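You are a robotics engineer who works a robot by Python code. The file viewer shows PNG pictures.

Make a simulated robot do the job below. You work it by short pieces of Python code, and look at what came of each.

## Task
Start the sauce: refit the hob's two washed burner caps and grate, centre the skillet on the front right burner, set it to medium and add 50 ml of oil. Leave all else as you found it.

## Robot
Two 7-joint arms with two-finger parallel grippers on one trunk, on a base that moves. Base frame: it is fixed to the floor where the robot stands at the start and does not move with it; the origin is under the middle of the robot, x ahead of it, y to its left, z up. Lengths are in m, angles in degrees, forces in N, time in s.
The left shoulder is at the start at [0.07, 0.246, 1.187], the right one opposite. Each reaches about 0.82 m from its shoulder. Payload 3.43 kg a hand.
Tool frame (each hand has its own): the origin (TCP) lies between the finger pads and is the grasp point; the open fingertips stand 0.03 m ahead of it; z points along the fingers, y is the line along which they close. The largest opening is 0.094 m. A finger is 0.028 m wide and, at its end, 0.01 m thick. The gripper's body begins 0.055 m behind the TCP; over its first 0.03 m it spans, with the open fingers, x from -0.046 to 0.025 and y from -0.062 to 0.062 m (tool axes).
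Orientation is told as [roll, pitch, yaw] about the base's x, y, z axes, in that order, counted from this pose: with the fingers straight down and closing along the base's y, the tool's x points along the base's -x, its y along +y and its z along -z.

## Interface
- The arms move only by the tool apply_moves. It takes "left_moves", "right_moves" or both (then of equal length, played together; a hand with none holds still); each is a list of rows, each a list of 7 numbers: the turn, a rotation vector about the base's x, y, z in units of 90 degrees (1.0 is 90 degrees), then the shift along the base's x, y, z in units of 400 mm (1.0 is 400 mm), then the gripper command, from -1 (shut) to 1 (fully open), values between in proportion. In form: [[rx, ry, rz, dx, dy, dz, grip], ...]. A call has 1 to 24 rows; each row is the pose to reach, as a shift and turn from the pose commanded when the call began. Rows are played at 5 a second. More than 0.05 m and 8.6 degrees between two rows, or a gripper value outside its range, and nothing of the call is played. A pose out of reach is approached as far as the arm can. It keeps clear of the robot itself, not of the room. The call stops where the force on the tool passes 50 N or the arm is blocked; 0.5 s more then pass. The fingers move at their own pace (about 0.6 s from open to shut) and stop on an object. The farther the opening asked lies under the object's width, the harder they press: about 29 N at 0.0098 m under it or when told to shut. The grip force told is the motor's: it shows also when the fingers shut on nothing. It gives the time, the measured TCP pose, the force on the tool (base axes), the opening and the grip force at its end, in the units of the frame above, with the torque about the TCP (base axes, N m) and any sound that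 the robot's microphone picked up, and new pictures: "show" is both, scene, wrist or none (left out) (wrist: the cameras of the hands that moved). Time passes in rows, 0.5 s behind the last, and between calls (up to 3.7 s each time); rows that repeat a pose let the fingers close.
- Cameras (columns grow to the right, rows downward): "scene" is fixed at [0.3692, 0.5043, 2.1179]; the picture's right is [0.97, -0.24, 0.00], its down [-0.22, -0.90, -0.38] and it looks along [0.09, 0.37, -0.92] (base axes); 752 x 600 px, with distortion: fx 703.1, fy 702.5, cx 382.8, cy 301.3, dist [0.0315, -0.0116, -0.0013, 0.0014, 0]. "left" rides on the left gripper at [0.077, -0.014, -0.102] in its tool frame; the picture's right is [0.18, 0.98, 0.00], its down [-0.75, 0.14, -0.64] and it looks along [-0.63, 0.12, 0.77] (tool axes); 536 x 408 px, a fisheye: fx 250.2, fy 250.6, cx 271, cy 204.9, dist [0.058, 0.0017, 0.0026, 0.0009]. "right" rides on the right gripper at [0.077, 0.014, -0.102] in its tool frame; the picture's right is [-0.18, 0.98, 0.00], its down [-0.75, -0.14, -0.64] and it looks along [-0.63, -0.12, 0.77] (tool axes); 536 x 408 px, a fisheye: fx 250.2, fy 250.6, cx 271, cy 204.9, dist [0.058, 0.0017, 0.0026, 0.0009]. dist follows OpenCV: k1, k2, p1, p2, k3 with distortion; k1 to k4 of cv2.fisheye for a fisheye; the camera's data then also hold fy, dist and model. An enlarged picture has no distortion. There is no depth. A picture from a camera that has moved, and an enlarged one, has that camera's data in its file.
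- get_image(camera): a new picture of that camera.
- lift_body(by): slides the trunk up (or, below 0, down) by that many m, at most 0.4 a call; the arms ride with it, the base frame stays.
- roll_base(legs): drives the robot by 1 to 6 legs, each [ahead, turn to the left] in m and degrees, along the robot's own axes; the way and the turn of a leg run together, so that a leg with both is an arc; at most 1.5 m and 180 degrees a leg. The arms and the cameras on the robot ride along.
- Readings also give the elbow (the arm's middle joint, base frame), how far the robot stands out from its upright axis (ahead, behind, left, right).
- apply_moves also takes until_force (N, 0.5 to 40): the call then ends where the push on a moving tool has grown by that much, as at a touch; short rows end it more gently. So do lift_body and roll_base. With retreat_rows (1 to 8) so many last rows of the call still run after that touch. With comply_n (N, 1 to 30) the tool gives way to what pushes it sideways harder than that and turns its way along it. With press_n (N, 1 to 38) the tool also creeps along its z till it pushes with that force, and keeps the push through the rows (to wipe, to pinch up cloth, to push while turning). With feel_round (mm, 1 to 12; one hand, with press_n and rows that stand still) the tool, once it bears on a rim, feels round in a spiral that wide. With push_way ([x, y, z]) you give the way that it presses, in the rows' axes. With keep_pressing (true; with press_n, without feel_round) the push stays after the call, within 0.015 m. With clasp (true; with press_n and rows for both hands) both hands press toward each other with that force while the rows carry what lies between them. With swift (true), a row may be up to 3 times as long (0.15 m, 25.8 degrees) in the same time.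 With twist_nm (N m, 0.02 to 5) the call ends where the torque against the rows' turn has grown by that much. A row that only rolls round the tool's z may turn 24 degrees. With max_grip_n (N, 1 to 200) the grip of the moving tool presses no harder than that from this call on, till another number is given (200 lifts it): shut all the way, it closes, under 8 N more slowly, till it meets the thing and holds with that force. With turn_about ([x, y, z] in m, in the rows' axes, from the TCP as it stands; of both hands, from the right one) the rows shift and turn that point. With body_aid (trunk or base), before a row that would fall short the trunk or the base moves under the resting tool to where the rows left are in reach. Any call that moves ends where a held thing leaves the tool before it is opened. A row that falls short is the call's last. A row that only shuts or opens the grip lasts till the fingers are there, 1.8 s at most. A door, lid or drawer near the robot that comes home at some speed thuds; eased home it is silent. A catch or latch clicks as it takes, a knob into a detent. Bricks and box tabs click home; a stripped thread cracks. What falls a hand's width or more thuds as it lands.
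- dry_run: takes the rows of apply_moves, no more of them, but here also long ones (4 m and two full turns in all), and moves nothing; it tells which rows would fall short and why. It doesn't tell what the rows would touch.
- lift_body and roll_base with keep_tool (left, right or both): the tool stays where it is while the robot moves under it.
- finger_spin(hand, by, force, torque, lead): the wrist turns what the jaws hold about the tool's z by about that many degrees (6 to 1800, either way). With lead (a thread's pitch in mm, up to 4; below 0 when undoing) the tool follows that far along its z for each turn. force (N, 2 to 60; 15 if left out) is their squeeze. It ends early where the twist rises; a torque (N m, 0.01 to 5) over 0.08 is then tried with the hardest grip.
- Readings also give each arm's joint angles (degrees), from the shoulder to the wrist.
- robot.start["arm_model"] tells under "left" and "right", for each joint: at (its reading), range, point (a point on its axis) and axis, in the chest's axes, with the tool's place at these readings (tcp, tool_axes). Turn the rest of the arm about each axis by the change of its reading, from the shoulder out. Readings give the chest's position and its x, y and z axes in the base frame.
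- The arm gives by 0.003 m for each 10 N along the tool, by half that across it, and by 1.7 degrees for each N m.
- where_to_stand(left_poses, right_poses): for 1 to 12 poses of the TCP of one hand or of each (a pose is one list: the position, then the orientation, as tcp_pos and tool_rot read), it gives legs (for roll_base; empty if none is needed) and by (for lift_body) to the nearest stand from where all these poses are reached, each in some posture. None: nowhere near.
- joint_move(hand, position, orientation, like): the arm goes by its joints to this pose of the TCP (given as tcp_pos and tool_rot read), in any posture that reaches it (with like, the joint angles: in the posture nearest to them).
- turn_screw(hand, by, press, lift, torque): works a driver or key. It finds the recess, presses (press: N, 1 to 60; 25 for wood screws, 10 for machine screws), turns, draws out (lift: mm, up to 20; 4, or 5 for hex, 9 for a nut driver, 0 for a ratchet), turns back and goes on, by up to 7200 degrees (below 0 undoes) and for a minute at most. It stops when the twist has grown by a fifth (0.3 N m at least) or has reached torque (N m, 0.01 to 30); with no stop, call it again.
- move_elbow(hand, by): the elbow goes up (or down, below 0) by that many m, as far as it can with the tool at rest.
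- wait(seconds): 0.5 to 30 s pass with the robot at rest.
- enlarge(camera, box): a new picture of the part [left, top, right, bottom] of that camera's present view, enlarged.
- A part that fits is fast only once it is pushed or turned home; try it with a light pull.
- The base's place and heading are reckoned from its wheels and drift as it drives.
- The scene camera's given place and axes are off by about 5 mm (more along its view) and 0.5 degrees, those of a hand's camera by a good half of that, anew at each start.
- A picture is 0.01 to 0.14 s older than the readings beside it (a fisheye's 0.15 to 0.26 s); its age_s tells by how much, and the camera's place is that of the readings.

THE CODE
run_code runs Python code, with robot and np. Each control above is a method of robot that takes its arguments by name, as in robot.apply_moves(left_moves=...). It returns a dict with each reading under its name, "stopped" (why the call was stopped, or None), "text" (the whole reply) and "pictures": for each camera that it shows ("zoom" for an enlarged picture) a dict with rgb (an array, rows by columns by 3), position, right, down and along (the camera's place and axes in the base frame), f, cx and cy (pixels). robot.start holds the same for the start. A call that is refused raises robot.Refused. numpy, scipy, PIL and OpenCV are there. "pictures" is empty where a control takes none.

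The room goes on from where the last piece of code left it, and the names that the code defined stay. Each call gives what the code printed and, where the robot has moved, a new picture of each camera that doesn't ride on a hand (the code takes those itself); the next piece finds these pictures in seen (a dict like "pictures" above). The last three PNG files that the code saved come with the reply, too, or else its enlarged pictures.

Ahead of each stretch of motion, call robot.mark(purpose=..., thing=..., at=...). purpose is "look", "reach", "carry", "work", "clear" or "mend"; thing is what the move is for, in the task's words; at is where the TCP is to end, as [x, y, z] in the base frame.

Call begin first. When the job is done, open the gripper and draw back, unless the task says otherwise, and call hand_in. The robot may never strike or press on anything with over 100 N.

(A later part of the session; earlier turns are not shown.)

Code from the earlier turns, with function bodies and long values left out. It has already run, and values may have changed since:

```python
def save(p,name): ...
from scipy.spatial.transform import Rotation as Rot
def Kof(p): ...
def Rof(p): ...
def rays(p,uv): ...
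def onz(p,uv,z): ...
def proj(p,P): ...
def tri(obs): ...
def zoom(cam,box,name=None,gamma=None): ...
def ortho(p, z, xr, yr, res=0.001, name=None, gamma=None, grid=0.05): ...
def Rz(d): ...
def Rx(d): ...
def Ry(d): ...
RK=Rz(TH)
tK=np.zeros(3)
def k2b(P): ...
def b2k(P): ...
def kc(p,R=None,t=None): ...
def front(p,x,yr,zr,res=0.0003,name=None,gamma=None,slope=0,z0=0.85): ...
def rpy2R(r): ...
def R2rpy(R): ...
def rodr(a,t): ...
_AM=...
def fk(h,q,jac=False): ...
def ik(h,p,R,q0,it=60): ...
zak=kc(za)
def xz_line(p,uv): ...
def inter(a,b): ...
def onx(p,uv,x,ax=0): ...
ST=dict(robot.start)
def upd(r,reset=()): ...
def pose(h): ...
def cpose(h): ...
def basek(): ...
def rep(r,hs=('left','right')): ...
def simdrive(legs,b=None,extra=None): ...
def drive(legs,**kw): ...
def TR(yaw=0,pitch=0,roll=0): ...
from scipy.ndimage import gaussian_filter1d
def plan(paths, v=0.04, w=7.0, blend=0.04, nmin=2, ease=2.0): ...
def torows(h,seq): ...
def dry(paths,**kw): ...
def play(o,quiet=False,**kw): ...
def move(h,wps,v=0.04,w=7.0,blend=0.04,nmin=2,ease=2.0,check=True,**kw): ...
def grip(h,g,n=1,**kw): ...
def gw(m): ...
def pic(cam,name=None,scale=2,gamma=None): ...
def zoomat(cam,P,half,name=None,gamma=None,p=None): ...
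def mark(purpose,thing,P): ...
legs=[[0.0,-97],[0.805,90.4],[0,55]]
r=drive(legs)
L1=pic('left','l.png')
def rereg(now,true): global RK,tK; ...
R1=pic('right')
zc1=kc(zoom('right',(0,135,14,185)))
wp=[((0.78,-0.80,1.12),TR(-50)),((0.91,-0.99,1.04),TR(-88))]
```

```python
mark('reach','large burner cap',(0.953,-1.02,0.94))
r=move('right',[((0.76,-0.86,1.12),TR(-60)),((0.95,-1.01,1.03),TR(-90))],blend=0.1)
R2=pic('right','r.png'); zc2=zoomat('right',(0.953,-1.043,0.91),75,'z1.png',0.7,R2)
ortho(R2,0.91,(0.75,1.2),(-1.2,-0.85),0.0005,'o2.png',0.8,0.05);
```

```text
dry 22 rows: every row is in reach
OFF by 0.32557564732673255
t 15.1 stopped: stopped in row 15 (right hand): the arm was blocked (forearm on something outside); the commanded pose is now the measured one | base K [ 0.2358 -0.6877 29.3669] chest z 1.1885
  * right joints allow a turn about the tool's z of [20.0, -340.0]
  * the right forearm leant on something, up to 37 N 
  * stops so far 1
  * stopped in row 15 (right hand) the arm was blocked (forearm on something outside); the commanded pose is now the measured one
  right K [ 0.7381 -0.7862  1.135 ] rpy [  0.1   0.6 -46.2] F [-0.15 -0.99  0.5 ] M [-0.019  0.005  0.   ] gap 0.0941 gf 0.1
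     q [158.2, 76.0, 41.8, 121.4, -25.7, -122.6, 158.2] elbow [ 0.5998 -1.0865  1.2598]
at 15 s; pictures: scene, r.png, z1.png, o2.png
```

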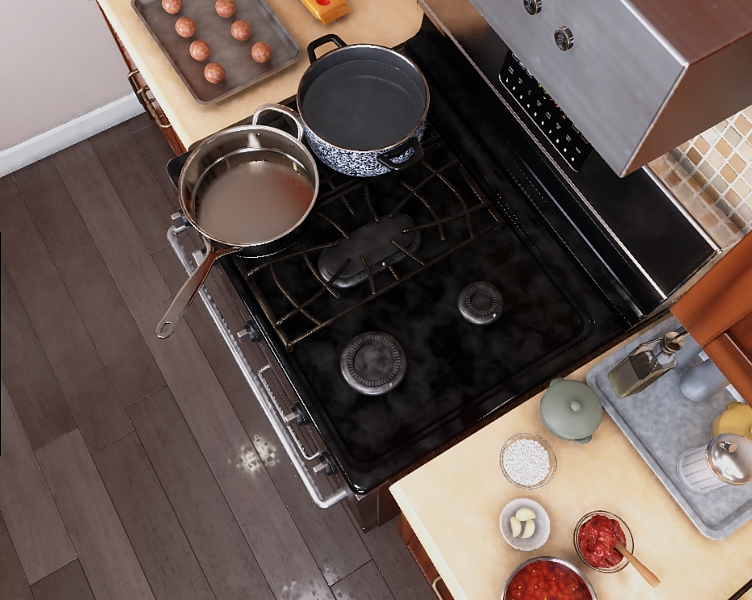

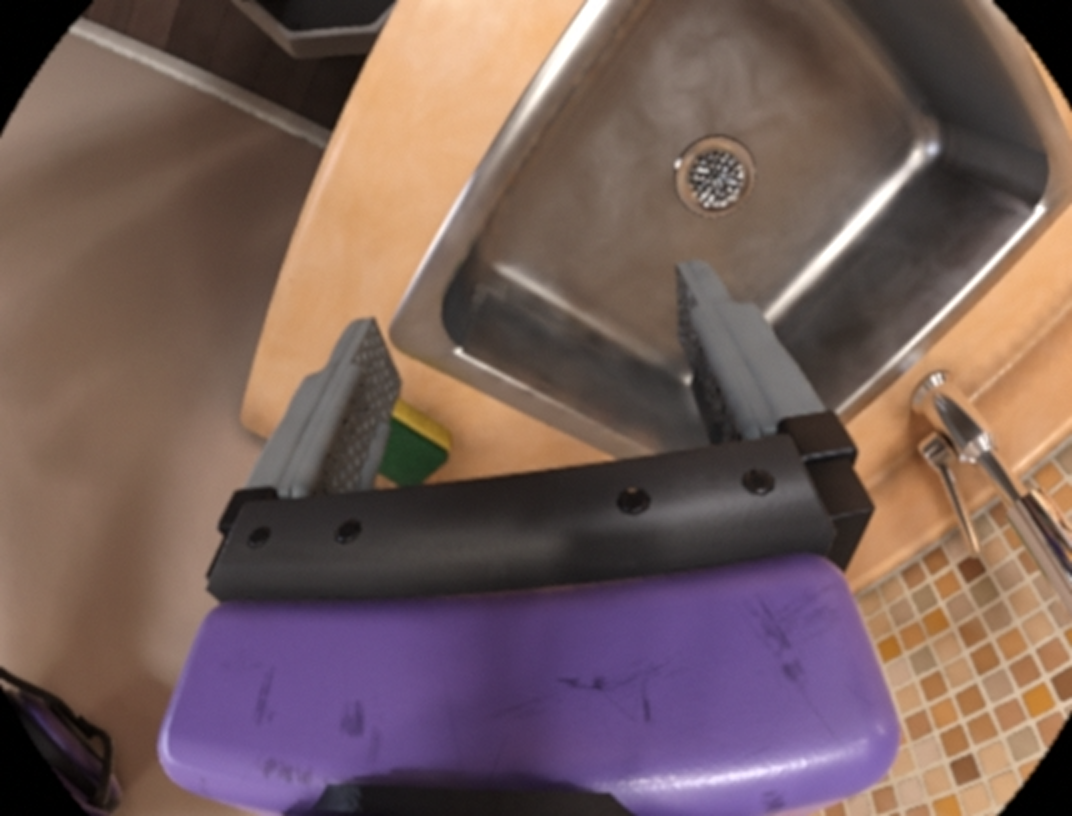

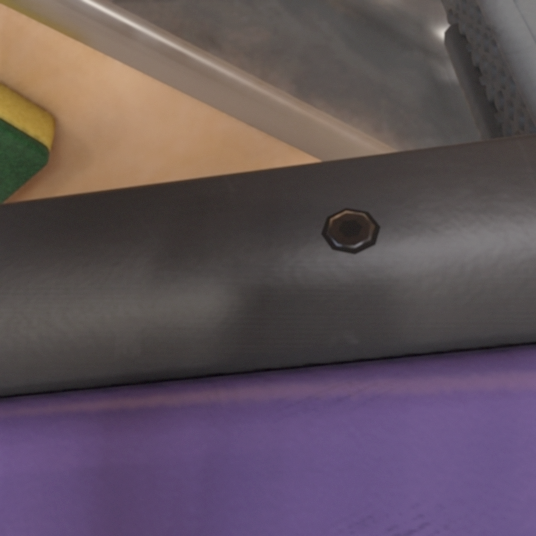

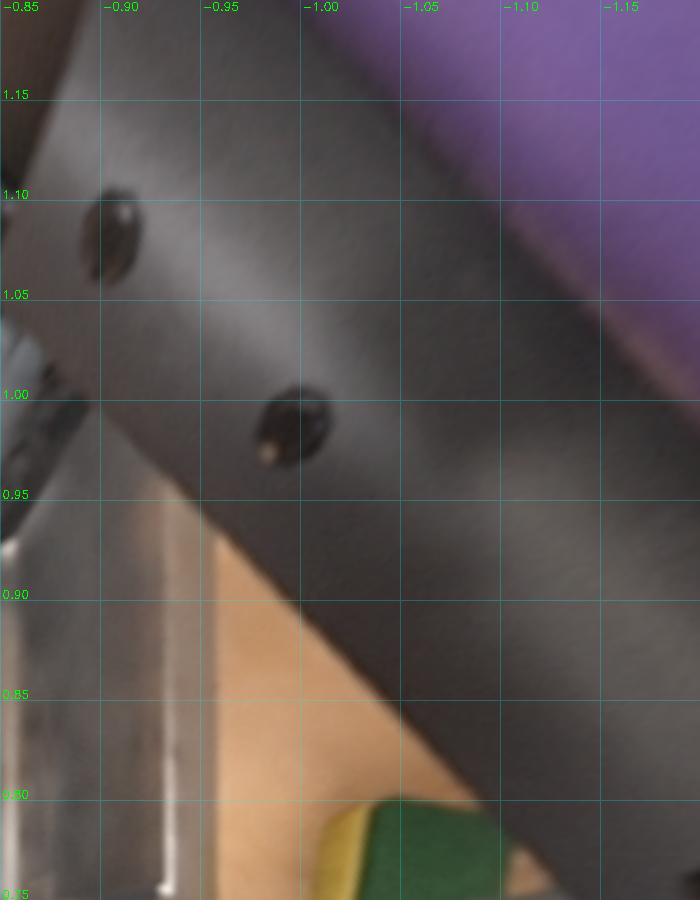

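```python
def chest(): return b2k(ST['chest position']), RK.T@np.array(ST['chest axes']).T
def chest_at(b,z=1.1885): return np.array([b[0],b[1],z]),Rz(b[2])
def fkK(h,q,C=None):
    c,A=chest() if C is None else C; p,R,pts=fk(h,q); return A@p+c,A@R,pts@A.T+c
def ikK(h,p,R,q0,C=None,it=60):
    c,A=chest() if C is None else C; return ik(h,A.T@(np.array(p)-c),A.T@R,q0,it)
def postures(h,p,R,C=None,n=150,seed=0,show=True):
    rng=np.random.default_rng(seed);rg=_AM[h]['rg'];out=[]
    for i in range(n):
        q,e=ikK(h,p,R,rng.uniform(rg[:,0],rg[:,1]),C)
        if e<1e-3 and all(np.abs(q-o).max()>12 for o in out): out.append(q)
    out.sort(key=lambda q:(q[5]>0,q[2]))
    if show:
        for q in out: print(q.round(0),'elbow',fkK(h,q,C)[2][3].round(3))
    return out
q=np.array(ST['right_joint angles']); print(fkK('right',q)[0],fkK('right',q)[2])
print('here'); postures('right',*pose('right'));
print('target'); postures('right',(0.95,-1.01,1.03),TR(-90));
# finger outline in tool frame
def tool_cam(p,h):
    P,R=pose(h); q=dict(p); q['position']=(p['position']-P)@R
    for k in('right','down','along'): q[k]=p[k]@R
    return q
Rt=tool_cam(R2,'right')
print(onx(Rt,np.array([(367,318),(375,322),(400,380),(398,398),(388,425),(372,485),(352,365),(322,490)])/2,-0.047,1))
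print(onx(Rt,np.array([(678,265),(680,335),(690,375),(712,445),(692,305),(725,438)])/2,0.047,1))
zf1=tool_cam(kc(zoom('right',(115,145,225,255),'z1.png',0.6)),'right');zf2=tool_cam(kc(zoom('right',(315,120,425,230),'z2.png',0.6)),'right')
```

```text
[ 0.7391 -0.7857  1.1371] [[ 0.3857 -0.8088  1.1886]
 [ 0.4191 -0.8694  1.1886]
 [ 0.4666 -0.9394  1.2082]
 [ 0.5996 -1.0852  1.2634]
 [ 0.6617 -0.9975  1.291 ]
 [ 0.7402 -0.7871  1.3271]
 [ 0.7399 -0.7867  1.2721]]
here
[ -18.  105. -143.  122.  -26. -121.  157.] elbow [ 0.596 -1.086  1.268]
[ -62.   99.  -95.  122.  -23. -135.  169.] elbow [ 0.615 -1.082  1.222]
[ 163.   75.   36.  122.  -26. -120.  156.] elbow [ 0.595 -1.086  1.27 ]
[ 112.   81.   91.  122.  -23. -136.  170.] elbow [ 0.616 -1.082  1.218]
[  64.   75.  143.  122.  -11. -158. -170.] elbow [ 0.633 -1.066  1.17 ]
[ -21.  104. -139.  122.   69.  122. -106.] elbow [ 0.599 -1.086  1.262]
[ 158.   76.   42.  122.   69.  123. -106.] elbow [ 0.599 -1.086  1.261]
[ 141.   79.   61.  122.   63.  129. -109.] elbow [ 0.608 -1.085  1.24 ]
[  98.   80.  105.  122.   51.  140. -115.] elbow [ 0.62  -1.079  1.208]
[  79.   79.  126.  122.   43.  147. -119.] elbow [ 0.626 -1.074  1.19 ]
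[  66.   76.  140.  122.   34.  155. -125.] elbow [ 0.632 -1.068  1.174]
target
[ -49.  103. -136.   68.  -46. -107.  140.] elbow [ 0.621 -1.076  1.227]
[  66.   16. -125.   68. -162. -156.  119.] elbow [ 0.692 -0.837  1.093]
[ -64.  100. -116.   68.  -49. -111.  143.] elbow [ 0.621 -1.078  1.211]
[  77.   10. -111.   68.  162. -135.   96.] elbow [ 0.698 -0.805  1.136]
[  88.    7.  -98.   68.  135. -119.   84.] elbow [ 0.699 -0.79   1.184]
[  98.    7.  -86.   68.  115. -107.   78.] elbow [ 0.697 -0.79   1.225]
[124.  17. -53.  68.  60. -80.  79.] elbow [ 0.675 -0.849  1.326]
[130.  21. -45.  68.  46. -76.  84.] elbow [ 0.667 -0.876  1.341]
[135.  26. -39.  68.  34. -73.  89.] elbow [ 0.66  -0.902  1.349]
[147.  45. -17.  68.  -5. -76. 110.] elbow [ 0.637 -0.988  1.34 ]
[ 141.   74.   29.   68.  -43. -102.  137.] elbow [ 0.621 -1.072  1.245]
[ 121.   79.   57.   68.  -49. -110.  142.] elbow [ 0.621 -1.077  1.216]
[ 111.   80.   70.   68.  -50. -112.  143.] elbow [ 0.621 -1.078  1.207]
[  90.   80.   95.   68.  -53. -117.  146.] elbow [ 0.622 -1.078  1.192]
[  79.   80.  108.   68.  -54. -119.  147.] elbow [ 0.623 -1.077  1.184]
[  64.   78.  128.   68.  -56. -124.  149.] elbow [ 0.624 -1.075  1.169]
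[  52.   76.  145.   68.  -59. -129.  152.] elbow [ 0.627 -1.071  1.153]
[ -50.  102. -135.   68.   65.  107. -108.] elbow [ 0.621 -1.076  1.226]
[  63.   18. -129.   68. -116.  162.  162.] elbow [ 0.69  -0.846  1.084]
[  70.   13. -120.   68. -116.  146.  170.] elbow [ 0.695 -0.821  1.109]
[ -64.  100. -116.   68.   58.  111. -109.] elbow [ 0.621 -1.078  1.211]
[ 103.    8.  -80.   68. -138.  101. -166.] elbow [ 0.694 -0.794  1.248]
[ 121.   14.  -58.   68. -159.   83. -150.] elbow [ 0.679 -0.835  1.315]
[ 140.   33.  -30.   68.  156.   73. -123.] elbow [ 0.65  -0.939  1.352]
[ 147.   45.  -17.   68.  132.   76. -113.] elbow [ 0.637 -0.989  1.34 ]
[ 149.   51.  -10.   68.  119.   80. -109.] elbow [ 0.631 -1.014  1.325]
[ 150.   59.   -0.   68.  103.   86. -106.] elbow [ 0.626 -1.04   1.302]
[ 145.   71.   21.   68.   80.   98. -105.] elbow [ 0.621 -1.067  1.257]
[ 133.   77.   41.   68.   67.  106. -107.] elbow [ 0.621 -1.075  1.231]
[ 124.   79.   54.   68.   62.  109. -108.] elbow [ 0.621 -1.077  1.219]
[ 112.   80.   68.   68.   57.  112. -110.] elbow [ 0.621 -1.078  1.208]
[  97.   80.   87.   68.   51.  115. -112.] elbow [ 0.622 -1.078  1.196]
[  86.   80.  101.   68.   47.  118. -113.] elbow [ 0.623 -1.078  1.188]
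[  74.   80.  115.   68.   43.  121. -115.] elbow [ 0.623 -1.077  1.179]
[  52.   76.  145.   68.   29.  129. -121.] elbow [ 0.626 -1.071  1.154]
[[ 0.0193 -0.047   0.0193]
 [ 0.0157 -0.047   0.0231]
 [-0.0062 -0.047   0.0232]
 [-0.0084 -0.047   0.0168]
 [-0.008  -0.047   0.0039]
 [-0.0096 -0.047  -0.018 ]
 [ 0.016  -0.047   0.0006]
 [ 0.008  -0.047  -0.0349]]
[[ 0.0036  0.047   0.0519]
 [-0.0249  0.047   0.0527]
 [-0.0317  0.047   0.037 ]
 [-0.0358  0.047   0.006 ]
 [-0.0017  0.047   0.0334]
 [-0.0214  0.047  -0.0059]]
at 15 s; pictures: z1.png, z2.png
```

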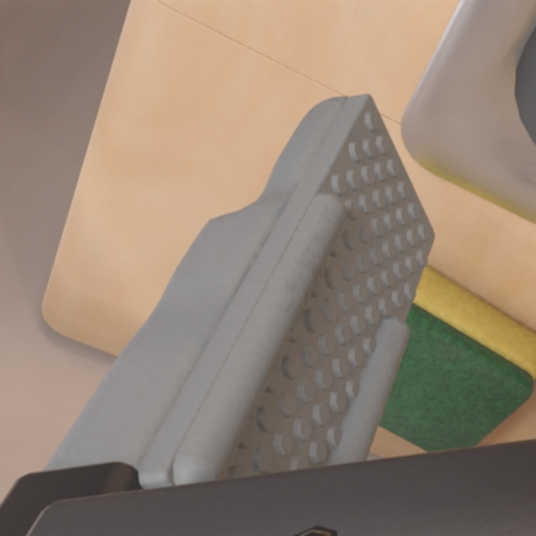

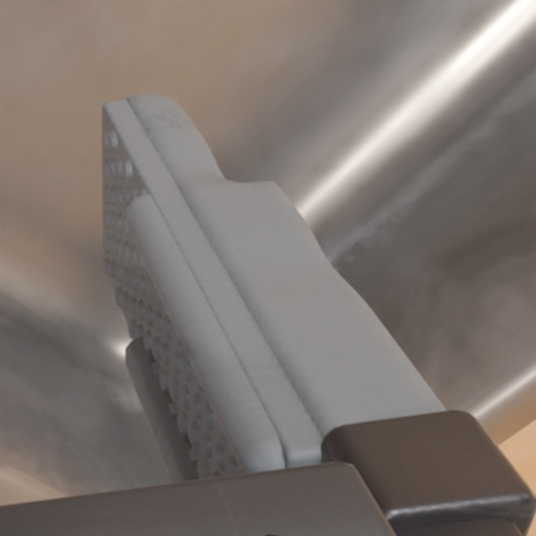

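```python
def simjoint(h,q1,n=11,C=None,q0=None):
    q0=np.array(ST[h+'_joint angles']) if q0 is None else np.array(q0)
    for s in np.linspace(0,1,n):
        p,R,pts=fkK(h,q0+(np.array(q1)-q0)*s,C); print('%.2f tcp'%s,p.round(3),'z',R[:,2].round(2),'cam',(p+R@[.077,0,-.102]).round(3),'wrist',pts[5].round(3),'elbow',pts[3].round(3))
qt,e=ikK('right',(0.94,-1.005,1.03),TR(-90),[130,21,-45,68,46,-76,84]); print(qt,e)
simjoint('right',qt)
from scipy.optimize import least_squares
def calib(obs):
    # obs: list of (tool-frame cam, uv, sx, sy, half gap)
    def f(x):
        res=[]
        dR=Rot.from_rotvec(np.radians(x[3:6])).as_matrix()
        for p,uv,sx,sy,hg in obs:
            d=dR@rays(p,uv)[0]; o=p['position']+x[:3]; P=np.array([sx*x[6],sy*(hg+x[8]),0.03+x[7]])
            e=(P-o)-d*((P-o)@d); res+=list(e/0.0003)
        return np.r_[res,x[:3]/0.003,x[3:6]/0.25,x[7]/0.0006,x[8]/0.0004]
    s=least_squares(f,np.r_[np.zeros(6),0.012,0,0]); print(s.x,'cost',s.cost); return s.x
xr=calib([(zf1,(369,95),1,-1,.047),(zf1,(434,236),-1,-1,.047),(zf2,(103,103),1,1,.047),(zf2,(104,262),-1,1,.047)])
```

```text
[131.7749  19.7406 -45.7677  72.4187  45.7449 -73.7425  82.4115] 2.8211446319522812e-06
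0.00 tcp [ 0.739 -0.786  1.137] z [-0.01  0.01 -1.  ] cam [ 0.686 -0.731  1.24 ] wrist [ 0.74  -0.787  1.327] elbow [ 0.6   -1.085  1.263]
0.10 tcp [ 0.73  -0.784  1.097] z [-0.25 -0.02 -0.97] cam [ 0.703 -0.726  1.208] wrist [ 0.777 -0.78   1.281] elbow [ 0.609 -1.07   1.281]
0.20 tcp [ 0.724 -0.787  1.063] z [-0.45 -0.02 -0.89] cam [ 0.724 -0.728  1.176] wrist [ 0.809 -0.784  1.233] elbow [ 0.618 -1.053  1.296]
0.30 tcp [ 0.724 -0.796  1.034] z [-0.58  0.03 -0.81] cam [ 0.748 -0.737  1.144] wrist [ 0.835 -0.801  1.188] elbow [ 0.626 -1.034  1.309]
0.40 tcp [ 0.732 -0.81   1.008] z [-0.65  0.1  -0.75] cam [ 0.774 -0.754  1.115] wrist [ 0.856 -0.829  1.15 ] elbow [ 0.634 -1.014  1.321]
0.50 tcp [ 0.749 -0.831  0.985] z [-0.66  0.17 -0.73] cam [ 0.801 -0.779  1.09 ] wrist [ 0.874 -0.864  1.125] elbow [ 0.642 -0.993  1.33 ]
0.60 tcp [ 0.774 -0.86   0.969] z [-0.6   0.23 -0.76] cam [ 0.83  -0.811  1.073] wrist [ 0.889 -0.904  1.114] elbow [ 0.648 -0.97   1.338]
0.70 tcp [ 0.807 -0.895  0.961] z [-0.5   0.25 -0.83] cam [ 0.858 -0.847  1.068] wrist [ 0.903 -0.942  1.119] elbow [ 0.653 -0.946  1.343]
0.80 tcp [ 0.847 -0.935  0.967] z [-0.36  0.21 -0.91] cam [ 0.886 -0.881  1.076] wrist [ 0.916 -0.975  1.139] elbow [ 0.657 -0.922  1.347]
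0.90 tcp [ 0.892 -0.974  0.989] z [-0.19  0.12 -0.97] cam [ 0.914 -0.91   1.098] wrist [ 0.928 -0.997  1.174] elbow [ 0.66  -0.896  1.35 ]
1.00 tcp [ 0.94  -1.005  1.03 ] z [ 0.  0. -1.] cam [ 0.94  -0.928  1.132] wrist [ 0.94  -1.005  1.22 ] elbow [ 0.661 -0.87   1.35 ]
[ 0.0001  0.0041 -0.0024 -0.2001 -0.0178  0.178   0.0132  0.0001 -0.0002] cost 2.302204923443841
at 15 s; pictures: none, as the robot has not moved
```

```python
for P,q0 in [((0.935,-1.0,1.07),[138,22,-45,68,38,-80,88]),((0.935,-1.0,1.06),[145,30,-30,68,20,-76,98])]:
    qt,e=ikK('right',P,TR(-90),q0); print(qt,e); simjoint('right',qt)
```

```text
[139.0051  20.0141 -43.7582  73.2198  38.8116 -76.9225  87.9572] 6.487005145062065e-06
0.00 tcp [ 0.739 -0.786  1.137] z [-0.01  0.01 -1.  ] cam [ 0.686 -0.731  1.24 ] wrist [ 0.74  -0.787  1.327] elbow [ 0.6   -1.085  1.263]
0.10 tcp [ 0.733 -0.784  1.101] z [-0.23 -0.02 -0.97] cam [ 0.704 -0.726  1.211] wrist [ 0.776 -0.78   1.286] elbow [ 0.608 -1.071  1.282]
0.20 tcp [ 0.729 -0.788  1.071] z [-0.41 -0.02 -0.91] cam [ 0.724 -0.728  1.183] wrist [ 0.807 -0.784  1.244] elbow [ 0.615 -1.054  1.298]
0.30 tcp [ 0.732 -0.798  1.045] z [-0.53  0.01 -0.85] cam [ 0.748 -0.736  1.155] wrist [ 0.833 -0.799  1.205] elbow [ 0.622 -1.036  1.313]
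0.40 tcp [ 0.742 -0.812  1.022] z [-0.6   0.06 -0.8 ] cam [ 0.774 -0.752  1.13 ] wrist [ 0.856 -0.824  1.173] elbow [ 0.628 -1.017  1.327]
0.50 tcp [ 0.759 -0.833  1.004] z [-0.61  0.13 -0.78] cam [ 0.802 -0.776  1.11 ] wrist [ 0.875 -0.857  1.152] elbow [ 0.634 -0.997  1.338]
0.60 tcp [ 0.783 -0.86   0.992] z [-0.57  0.18 -0.8 ] cam [ 0.831 -0.806  1.098] wrist [ 0.892 -0.894  1.145] elbow [ 0.638 -0.976  1.349]
0.70 tcp [ 0.815 -0.894  0.99 ] z [-0.48  0.2  -0.85] cam [ 0.859 -0.84   1.097] wrist [ 0.906 -0.931  1.152] elbow [ 0.641 -0.953  1.357]
0.80 tcp [ 0.852 -0.931  1.   ] z [-0.35  0.17 -0.92] cam [ 0.886 -0.873  1.109] wrist [ 0.918 -0.964  1.175] elbow [ 0.643 -0.93   1.365]
0.90 tcp [ 0.892 -0.968  1.026] z [-0.19  0.11 -0.98] cam [ 0.912 -0.903  1.134] wrist [ 0.928 -0.988  1.212] elbow [ 0.644 -0.906  1.37 ]
1.00 tcp [ 0.935 -1.     1.07 ] z [ 0.  0. -1.] cam [ 0.935 -0.923  1.172] wrist [ 0.935 -1.     1.26 ] elbow [ 0.643 -0.881  1.375]
[145.9496  29.3406 -32.818   73.6631  18.1723 -73.7869  97.7329] 1.4351155357198589e-05
0.00 tcp [ 0.739 -0.786  1.137] z [-0.01  0.01 -1.  ] cam [ 0.686 -0.731  1.24 ] wrist [ 0.74  -0.787  1.327] elbow [ 0.6   -1.085  1.263]
0.10 tcp [ 0.74  -0.784  1.108] z [-0.18 -0.   -0.98] cam [ 0.706 -0.727  1.218] wrist [ 0.774 -0.783  1.295] elbow [ 0.606 -1.073  1.279]
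0.20 tcp [ 0.743 -0.787  1.082] z [-0.32  0.   -0.95] cam [ 0.729 -0.728  1.195] wrist [ 0.804 -0.787  1.262] elbow [ 0.612 -1.061  1.294]
0.30 tcp [ 0.752 -0.794  1.059] z [-0.42  0.03 -0.91] cam [ 0.754 -0.735  1.172] wrist [ 0.831 -0.8    1.231] elbow [ 0.617 -1.047  1.307]
0.40 tcp [ 0.765 -0.807  1.038] z [-0.47  0.07 -0.88] cam [ 0.781 -0.748  1.15 ] wrist [ 0.855 -0.82   1.205] elbow [ 0.622 -1.032  1.32 ]
0.50 tcp [ 0.783 -0.826  1.021] z [-0.49  0.11 -0.87] cam [ 0.808 -0.768  1.132] wrist [ 0.876 -0.847  1.186] elbow [ 0.625 -1.017  1.332]
0.60 tcp [ 0.807 -0.852  1.009] z [-0.46  0.15 -0.88] cam [ 0.836 -0.795  1.119] wrist [ 0.893 -0.879  1.176] elbow [ 0.628 -1.001  1.342]
0.70 tcp [ 0.835 -0.884  1.004] z [-0.39  0.16 -0.91] cam [ 0.863 -0.826  1.114] wrist [ 0.908 -0.914  1.177] elbow [ 0.631 -0.984  1.352]
0.80 tcp [ 0.867 -0.921  1.009] z [-0.28  0.14 -0.95] cam [ 0.889 -0.859  1.119] wrist [ 0.92  -0.947  1.19 ] elbow [ 0.632 -0.967  1.362]
0.90 tcp [ 0.9   -0.961  1.027] z [-0.15  0.09 -0.98] cam [ 0.913 -0.893  1.135] wrist [ 0.929 -0.977  1.214] elbow [ 0.633 -0.948  1.37 ]
1.00 tcp [ 0.935 -1.     1.06 ] z [ 0.  0. -1.] cam [ 0.935 -0.923  1.162] wrist [ 0.935 -1.     1.25 ] elbow [ 0.632 -0.93   1.377]
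at 15 s; pictures: none, as the robot has not moved
```

```python
print(tri([(zak,(85,207)),(R1,(31,261))]),tri([(zak,(222,165)),(R1,(90,262))]))
print(onx(R1,np.array([(62,522),(25,600),(35,650),(90,675),(130,630)])/2,-0.73,1))
CAL={'right':xr[:6].copy(),'left':np.zeros(6)}
def fixcam(p,cam):
    if cam not in CAL: return p
    P,R=pose(cam); x=CAL[cam]; dR=R@Rot.from_rotvec(np.radians(x[3:6])).as_matrix()@R.T
    q=dict(p); q['position']=p['position']+R@x[:3]
    for k in('right','down','along'): q[k]=dR@p[k]
    return q
_pic=pic
def pic(cam,name=None,scale=2,gamma=None): return fixcam(_pic(cam,name,scale,gamma),cam)
def zk(cam,box,name=None,gamma=None): return fixcam(kc(zoom(cam,box,name,gamma)),cam)
def zoomat(cam,P,half,name=None,gamma=None,p=None):
    p=pic(cam) if p is None else p; u,v=proj(p,P); H,Wd=p['rgb'].shape[:2]
    return zk(cam,[int(max(0,u-half)),int(max(0,v-half)),int(min(Wd,u+half)),int(min(H,v+half))],name,gamma)
zl1=tool_cam(kc(zoom('left',(115,120,225,230),'z1.png',0.8)),'left');zl2=tool_cam(kc(zoom('left',(315,145,425,255),'z2.png',0.8)),'left')
```

```text
(array([ 0.949 , -0.7222,  1.1466]), [0.0028, 0.0028]) (array([ 1.138 , -0.7118,  0.9988]), [0.0027, 0.0027])
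[[ 0.9571 -0.73    1.1398]
 [ 0.9723 -0.73    1.2165]
 [ 1.023  -0.73    1.2435]
 [ 1.1408 -0.73    1.224 ]
 [ 1.1853 -0.73    1.1449]]
at 15 s; pictures: z1.png, z2.png
```

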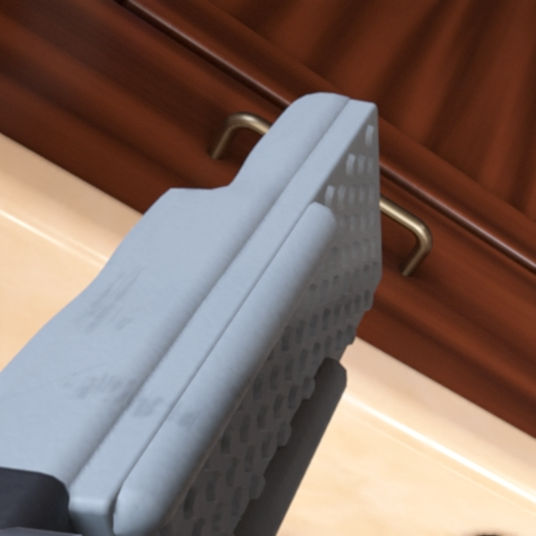

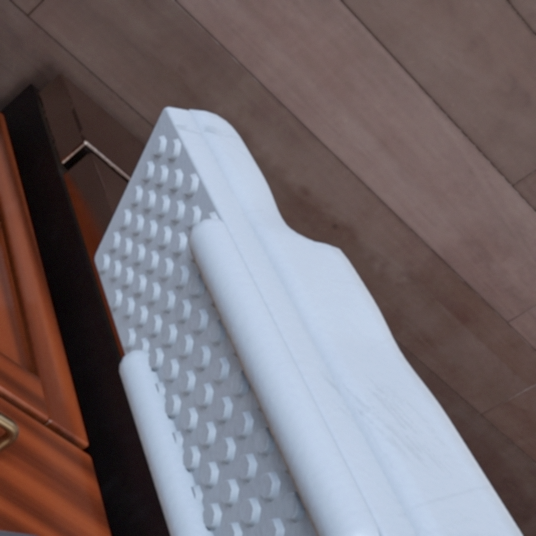

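```python
xl=calib([(zl1,(377,103),1,-1,.047),(zl1,(382,272),-1,-1,.047),(zl2,(166,106),1,1,.047),(zl2,(94,258),-1,1,.047)]); CAL['left']=xl[:6].copy()
qt,e=ikK('right',(0.935,-1.0,1.07),TR(-90),[138,22,-45,68,38,-80,88])
def jmove(h,P,R,like):
    r=robot.joint_move(hand=h,position=[float(x) for x in k2b(P)],orientation=[float(x) for x in R2rpy(RK@R)],like=[float(x) for x in like]); upd(r,(h,)); rep(r,(h,)); return r
mark('mend','large burner cap',(0.935,-1.0,1.07))
r=jmove('right',(0.935,-1.0,1.07),TR(-90),qt)
R2=pic('right','r.png'); zc2=zoomat('right',(0.953,-1.043,0.91),70,'z1.png',0.7,R2)
ortho(R2,0.91,(0.75,1.2),(-1.2,-0.85),0.0005,'o2.png',0.8,0.05);
```

```text
[-0.0031  0.0034  0.0061  0.1841 -0.0067 -0.3651  0.0134 -0.0002  0.0004] cost 6.508642950024919
t 17.9 stopped: None | base K [ 0.2359 -0.6876 29.3669] chest z 1.1872
  * the right forearm leant on something, up to 5 N 
  * stops so far 1
  right K [ 0.9354 -1.0003  1.0708] rpy [ -0.2   0.1 -90.1] F [ 0.43 -0.73  0.3 ] M [-0.022 -0.005  0.01 ] gap 0.0941 gf 0.1
     q [139.3, 20.4, -43.3, 72.8, 38.3, -77.4, 88.7] elbow [ 0.6416 -0.883   1.3725]
at 18 s; pictures: scene, r.png, z1.png, o2.png
```

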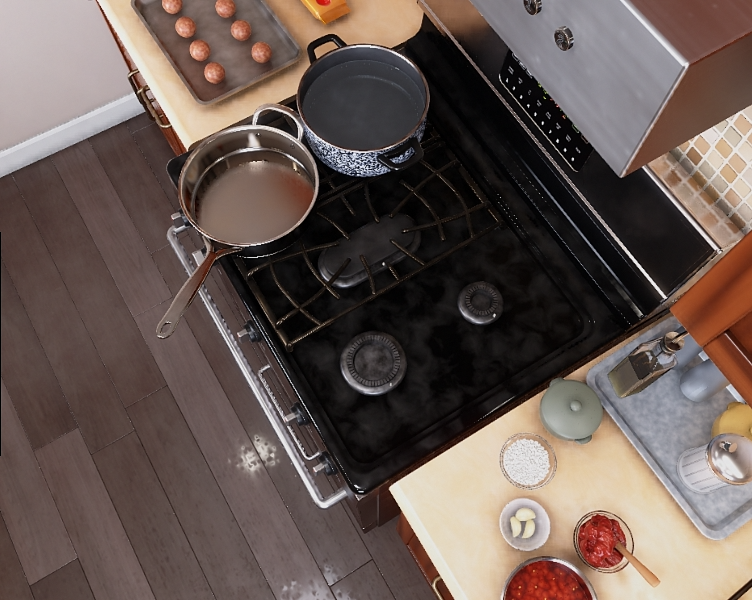

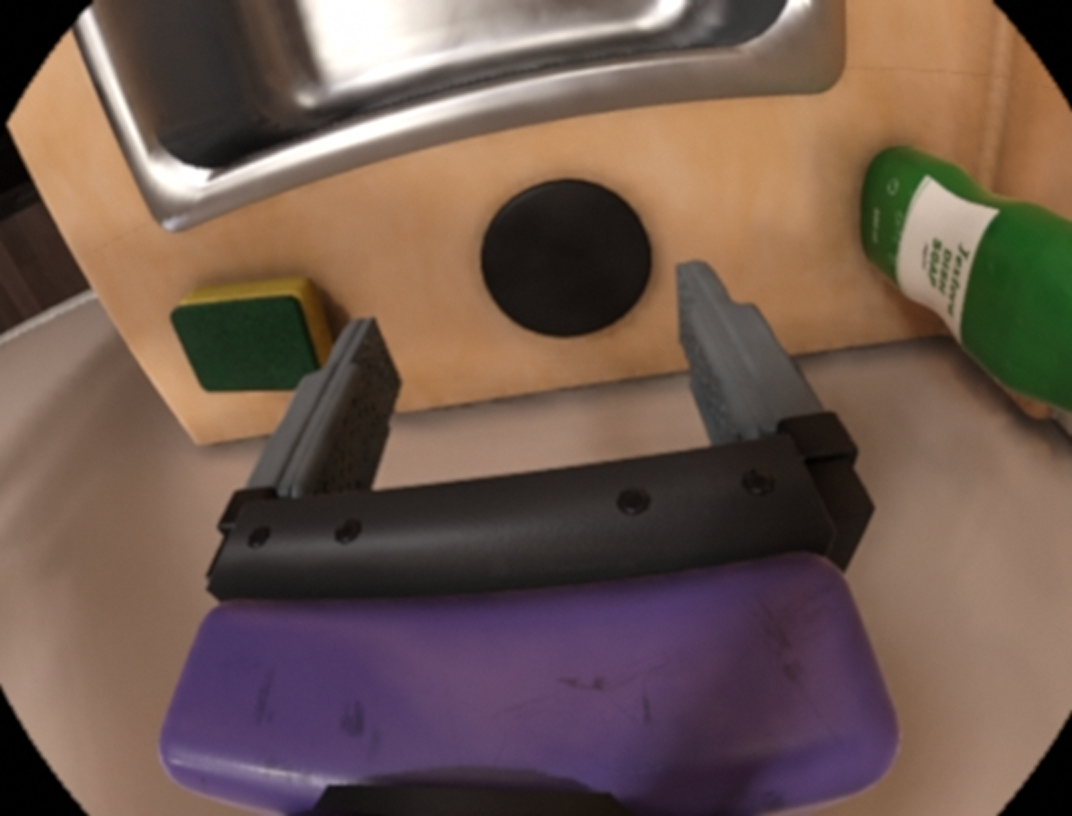

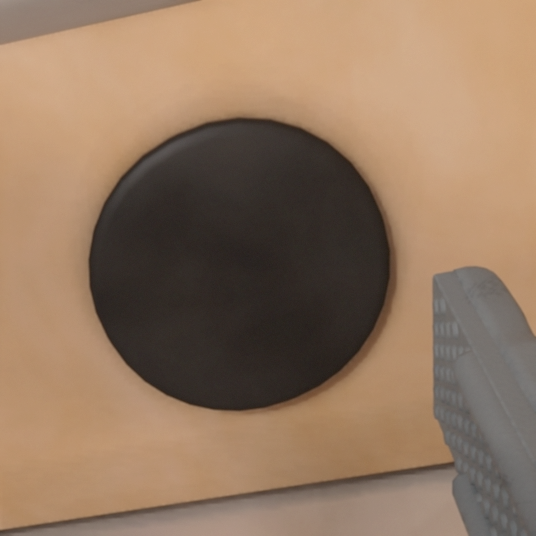

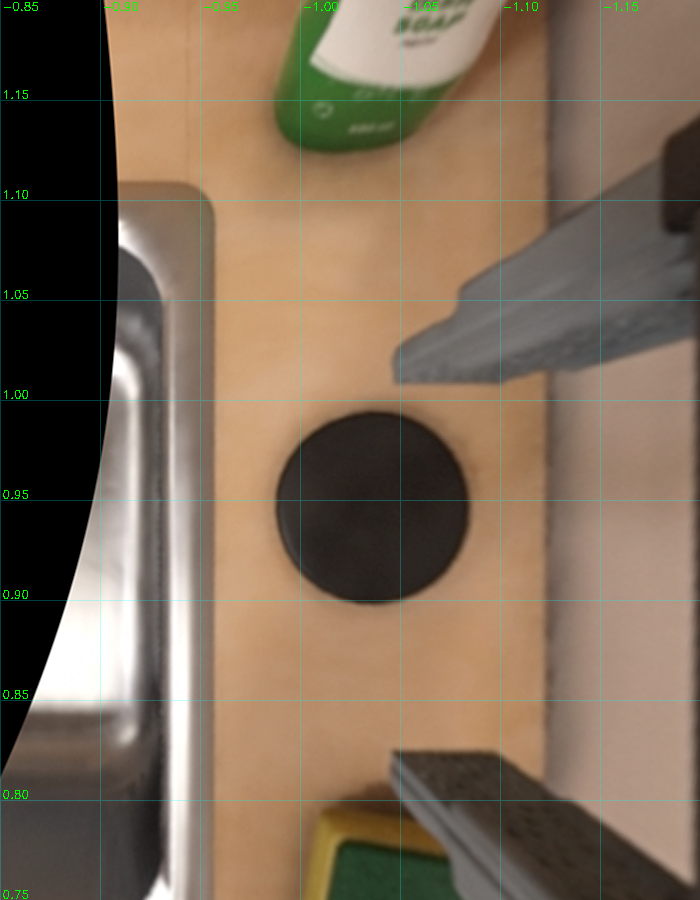

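```python
from scipy.ndimage import map_coordinates
def fitcirc(P):
    P=np.array(P)[:,:2]; keep=np.ones(len(P),bool)
    for i in range(6):
        A=np.c_[2*P[keep],np.ones(keep.sum())]; s=np.linalg.lstsq(A,(P[keep]**2).sum(1),rcond=None)[0]; c=s[:2]; r=np.sqrt(s[2]+c@c)
        e=np.abs(np.linalg.norm(P-c,axis=1)-r); keep=e<=max(2.5*np.median(e),1e-4)
    return c,r,float(np.median(e))
def edgepts(p,c,r0,r1,z,sign=1,angs=range(0,360,4),sm=3):
    g=np.asarray(p['rgb']).astype(float).mean(2); out=[]
    for a in angs:
        rs=np.linspace(r0,r1,200); P=np.c_[c[0]+rs*np.cos(np.radians(a)),c[1]+rs*np.sin(np.radians(a)),np.full(200,z)]
        uv=proj(p,P)
        if (uv<0).any() or (uv[:,0]>g.shape[1]-1).any() or (uv[:,1]>g.shape[0]-1).any(): continue
        v=map_coordinates(g,[uv[:,1],uv[:,0]],order=1); d=sign*gaussian_filter1d(v,sm,order=1); out.append(uv[np.argmax(d)])
    return np.array(out)
E2=edgepts(zc2,(0.946,-1.036),0.04,0.056,0.91)
for z in(0.91,0.915,0.92,0.925): print(z,fitcirc(onz(zc2,E2,z)))
def fixold(p,cam,R):
    x=CAL[cam]; dR=R@Rot.from_rotvec(np.radians(x[3:6])).as_matrix()@R.T
    q=dict(p); q['position']=p['position']+R@x[:3]
    for k in('right','down','along'): q[k]=dR@p[k]
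    return q
zc1f=fixold(zc1,'right',TR(28.9))
def lineedge(p,xs,y0,y1,z):
    g=np.asarray(p['rgb']).astype(float); out=[]
    for x in xs:
        ys=np.linspace(y0,y1,200); uv=proj(p,np.c_[np.full(200,x),ys,np.full(200,z)])
        v=map_coordinates((g[...,0]-g[...,2])/(g.sum(2)+1),[uv[:,1],uv[:,0]],order=1,mode='nearest'); out.append(ys[np.argmax(np.abs(gaussian_filter1d(v,3,order=1)))])
    return np.array(out)
for z in (0.908,0.912,0.916):
    print(z,'sink',lineedge(zc1f,[0.9,0.94],-0.948,-0.98,z),lineedge(R2,[0.9,0.94],-0.948,-0.98,z),'wall',lineedge(zc1f,[1.06],-1.105,-1.14,z),lineedge(zc2,[0.9,0.98],-1.10,-1.14,z))
ortho(zc1f,0.914,(0.87,1.03),(-1.12,-0.92),0.0002,'o1.png',0.6,0.02);
ortho(zc2,0.918,(0.87,1.03),(-1.12,-0.92),0.0002,'o2.png',0.6,0.02);
```

```text
0.91 (array([ 0.9468, -1.0369]), np.float64(0.04898435157080125), 0.00016558052457818495)
0.915 (array([ 0.9469, -1.0348]), np.float64(0.04805842010828206), 0.00016245062263293975)
0.92 (array([ 0.9471, -1.0326]), np.float64(0.04713248864578189), 0.00015932072068529715)
0.925 (array([ 0.9472, -1.0305]), np.float64(0.04620655718328026), 0.0001561908187418838)
0.908 sink [-0.9605 -0.9604] [-0.9557 -0.956 ] wall [-1.1258] [-1.1257 -1.1259]
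0.912 sink [-0.9554 -0.9552] [-0.9551 -0.9556] wall [-1.1187] [-1.1225 -1.1229]
0.916 sink [-0.9501 -0.9499] [-0.9548 -0.9551] wall [-1.1122] [-1.1195 -1.1199]
at 18 s; pictures: o1.png, o2.png
```

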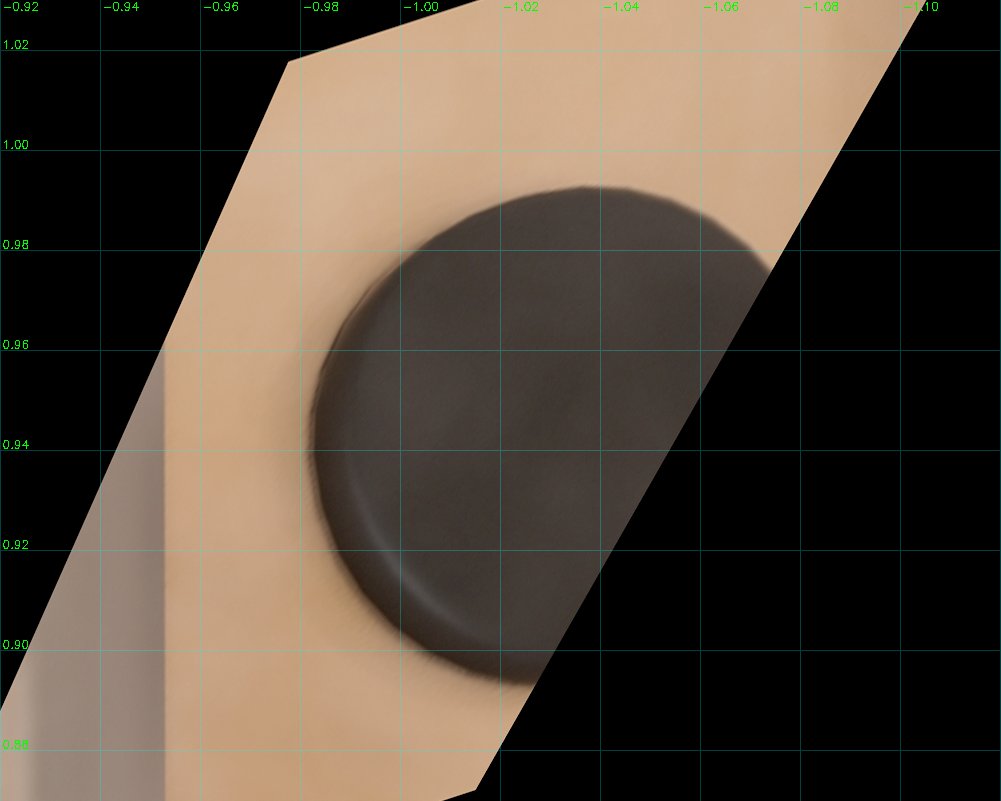

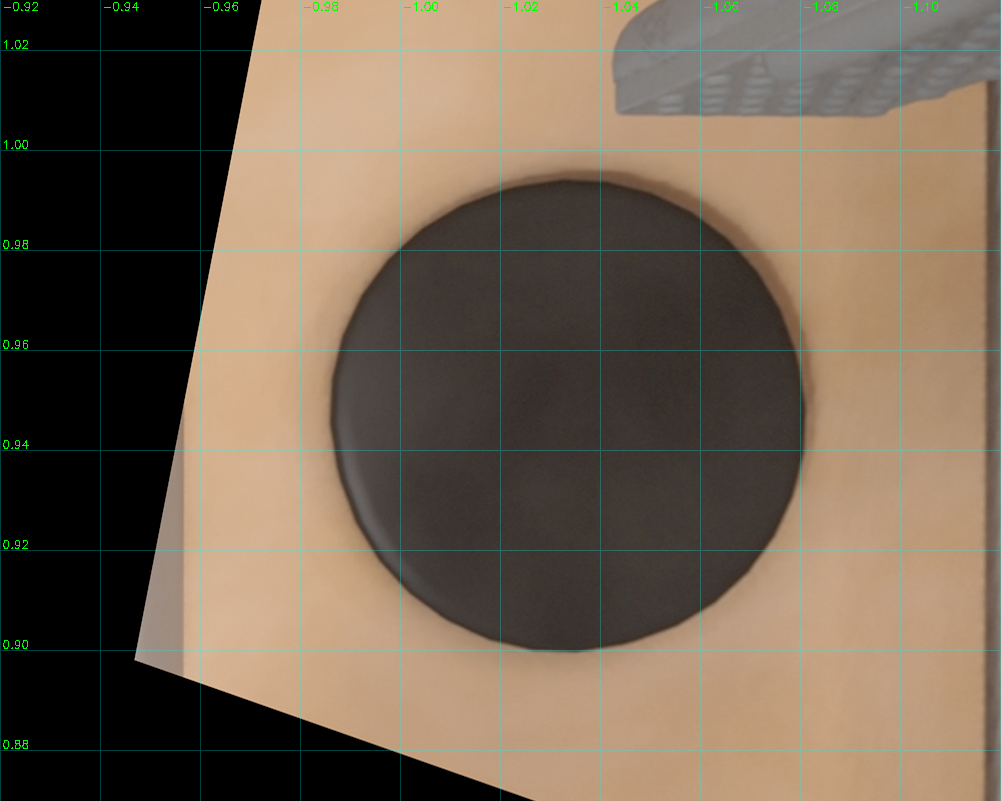

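```python
mark('reach','large burner cap',(0.947,-1.012,0.94))
r=move('right',[((0.947,-1.012,0.965),TR(-90))],v=0.025)
R3=pic('right','r.png'); zc3=zoomat('right',(0.947,-1.035,0.915),100,'z1.png',0.7,R3)
E3=edgepts(zc3,(0.947,-1.035),0.04,0.056,0.915)
for z in(0.91,0.913,0.916,0.919,0.922): print(z,fitcirc(onz(zc2,E2,z)),fitcirc(onz(zc3,E3,z)))
ortho(zc3,0.916,(0.87,1.03),(-1.12,-0.92),0.0002,'o2.png',0.6,0.02);
```

```text
dry 7 rows: every row is in reach
t 19.6 stopped: None | base K [ 0.2359 -0.6876 29.3669] chest z 1.1872
  * right joints allow a turn about the tool's z of [100.0, -300.0]
  * stops so far 1
  right K [ 0.9465 -1.0125  0.9639] rpy [  0.2   0.1 -90.1] F [ 0.27  0.65 -0.2 ] M [ 0.01  -0.002  0.02 ] gap 0.0941 gf 0.1
     q [126.9, 27.1, -37.9, 69.6, 37.3, -65.1, 82.4] elbow [ 0.6748 -0.8932  1.3193]
0.91 (array([ 0.9468, -1.0369]), np.float64(0.04898435157080125), 0.00016558052457818495) (array([ 0.9461, -1.0356]), np.float64(0.04801002226504501), 0.00019984126712323594)
0.913 (array([ 0.9469, -1.0356]), np.float64(0.048428792693290354), 0.0001637025834086911) (array([ 0.9464, -1.0338]), np.float64(0.047096371443244904), 0.00019603820414900233)
0.916 (array([ 0.947 , -1.0343]), np.float64(0.04787323381577667), 0.00016182464224435977) (array([ 0.9468, -1.0319]), np.float64(0.04618272062143083), 0.00019223514117779408)
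0.919 (array([ 0.947 , -1.0331]), np.float64(0.047317674938292933), 0.000159946701076389) (array([ 0.9471, -1.03  ]), np.float64(0.04526906979963628), 0.00018843207821017324)
0.922 (array([ 0.9471, -1.0318]), np.float64(0.0467621160607951), 0.00015806875990729066) (array([ 0.9474, -1.0281]), np.float64(0.04435541897779238), 0.0001846290152380664)
at 20 s; pictures: scene, r.png, z1.png, o2.png
```

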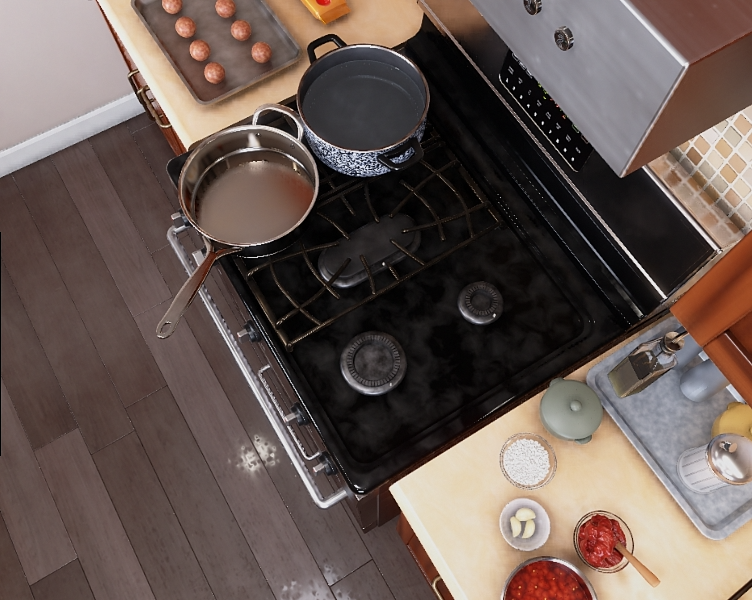

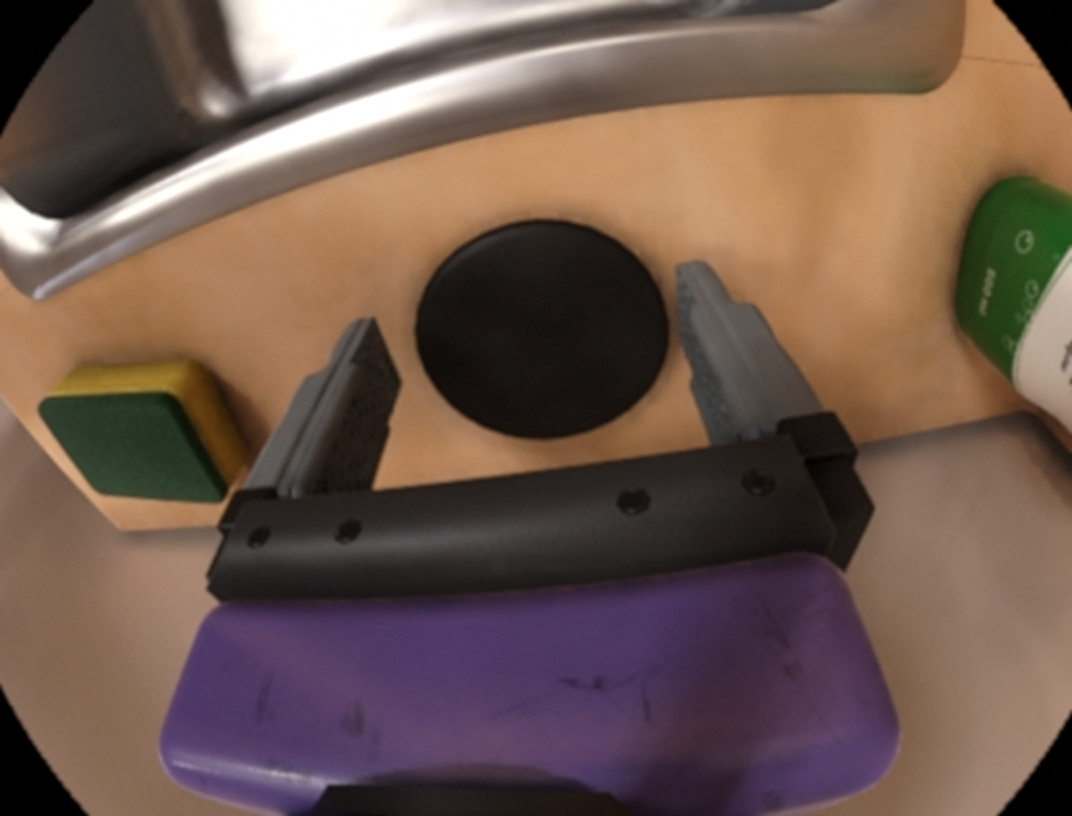

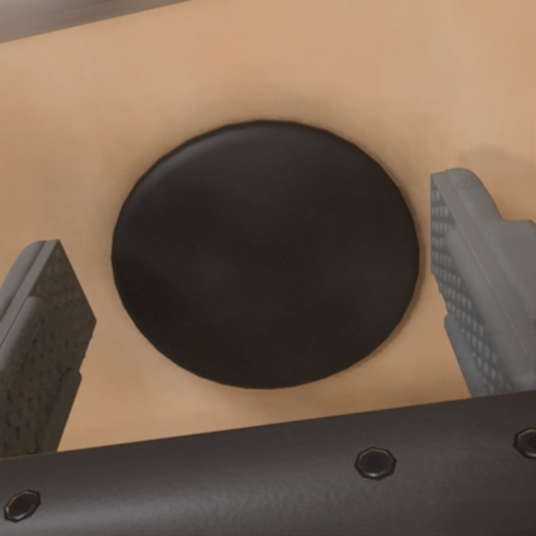

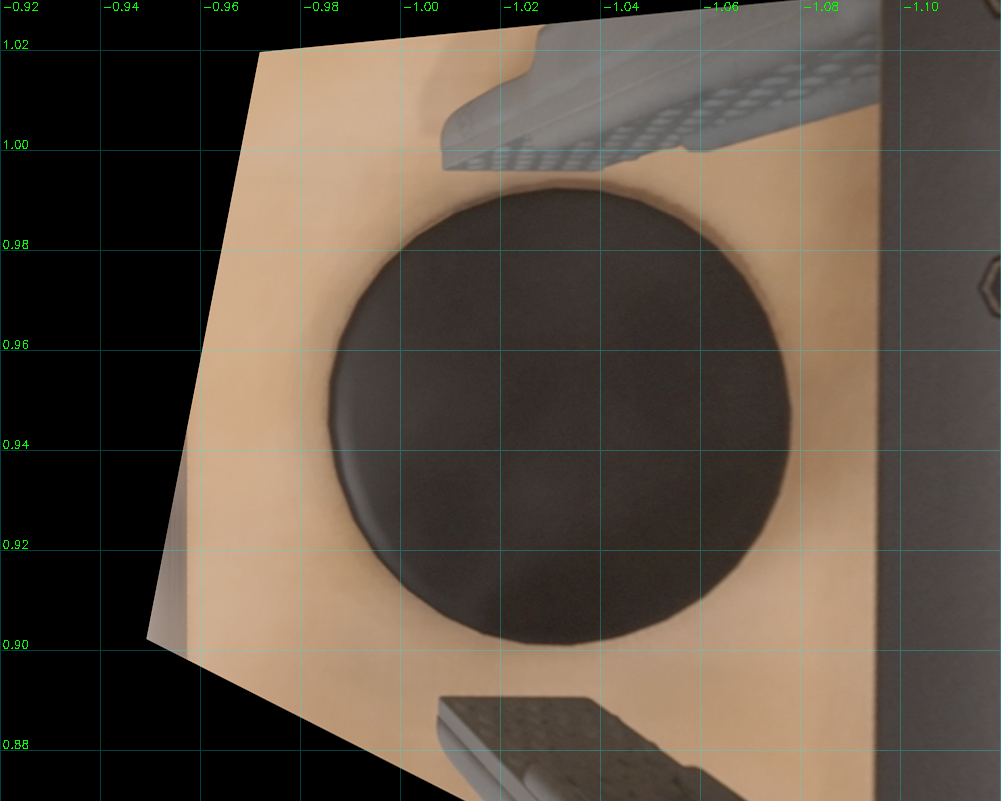

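```python
mark('reach','large burner cap',(0.9458,-1.009,0.93))
r=move('right',[((0.9458,-1.0055,0.945),TR(-90)),((0.9458,-1.0055,0.922),None)],v=0.004,blend=0.004,until_force=3)
R4=pic('right','r.png'); zc4=zoomat('right',(0.947,-1.035,0.903),110,'z1.png',0.7,R4)
E4=edgepts(zc4,(0.946,-1.04),0.042,0.058,0.903,angs=list(range(50,130,3))+list(range(230,310,3)))
for z in(0.9,0.903,0.906,0.909): print(z,fitcirc(onz(zc2,E2,z)),fitcirc(onz(zc4,E4,z)))
ortho(zc4,0.903,(0.87,1.03),(-1.12,-0.92),0.0002,'o2.png',0.6,0.02);
```

```text
dry 14 rows: every row is in reach
OFF by 0.021745616632331665
t 21.9 stopped: stopped in row 9 (right hand): the force on the tool changed by as much as was asked; the commanded pose now lies on the row's line, as far along as the tool got | base K [ 0.2359 -0.6876 29.3669] chest z 1.1872
  * right joints allow a turn about the tool's z of [100.0, -300.0]
  * stops so far 1
  * stopped in row 9 (right hand) the force on the tool changed by as much as was asked; the commanded pose now lies on the row's line, as far along as the tool got
  right K [ 0.9445 -1.005   0.9437] rpy [  0.2   0.1 -90.1] F [ 0.1  -0.02 -0.2 ] M [ 0.027  0.024 -0.01 ] gap 0.0941 gf 0.1
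     q [124.6, 27.1, -36.3, 69.9, 37.2, -62.6, 81.9] elbow [ 0.6817 -0.889   1.3079]
0.9 (array([ 0.9465, -1.0412]), np.float64(0.05083621449580515), 0.0001718403284673778) (array([ 0.9443, -1.042 ]), np.float64(0.04861117303230431), 0.0004317798744672349)
0.903 (array([ 0.9466, -1.0399]), np.float64(0.05028065561829543), 0.00016996238730057622) (array([ 0.9446, -1.0398]), np.float64(0.04762874777013749), 0.0004230536613358815)
0.906 (array([ 0.9467, -1.0386]), np.float64(0.049725096740778574), 0.00016808444613485019) (array([ 0.945 , -1.0375]), np.float64(0.04664632250795865), 0.00041432744820905573)
0.909 (array([ 0.9467, -1.0374]), np.float64(0.049169537863297245), 0.00016620650496724024) (array([ 0.9454, -1.0352]), np.float64(0.04566389724576945), 0.00040560123507988807)
at 22 s; pictures: scene, r.png, z1.png, o2.png
```

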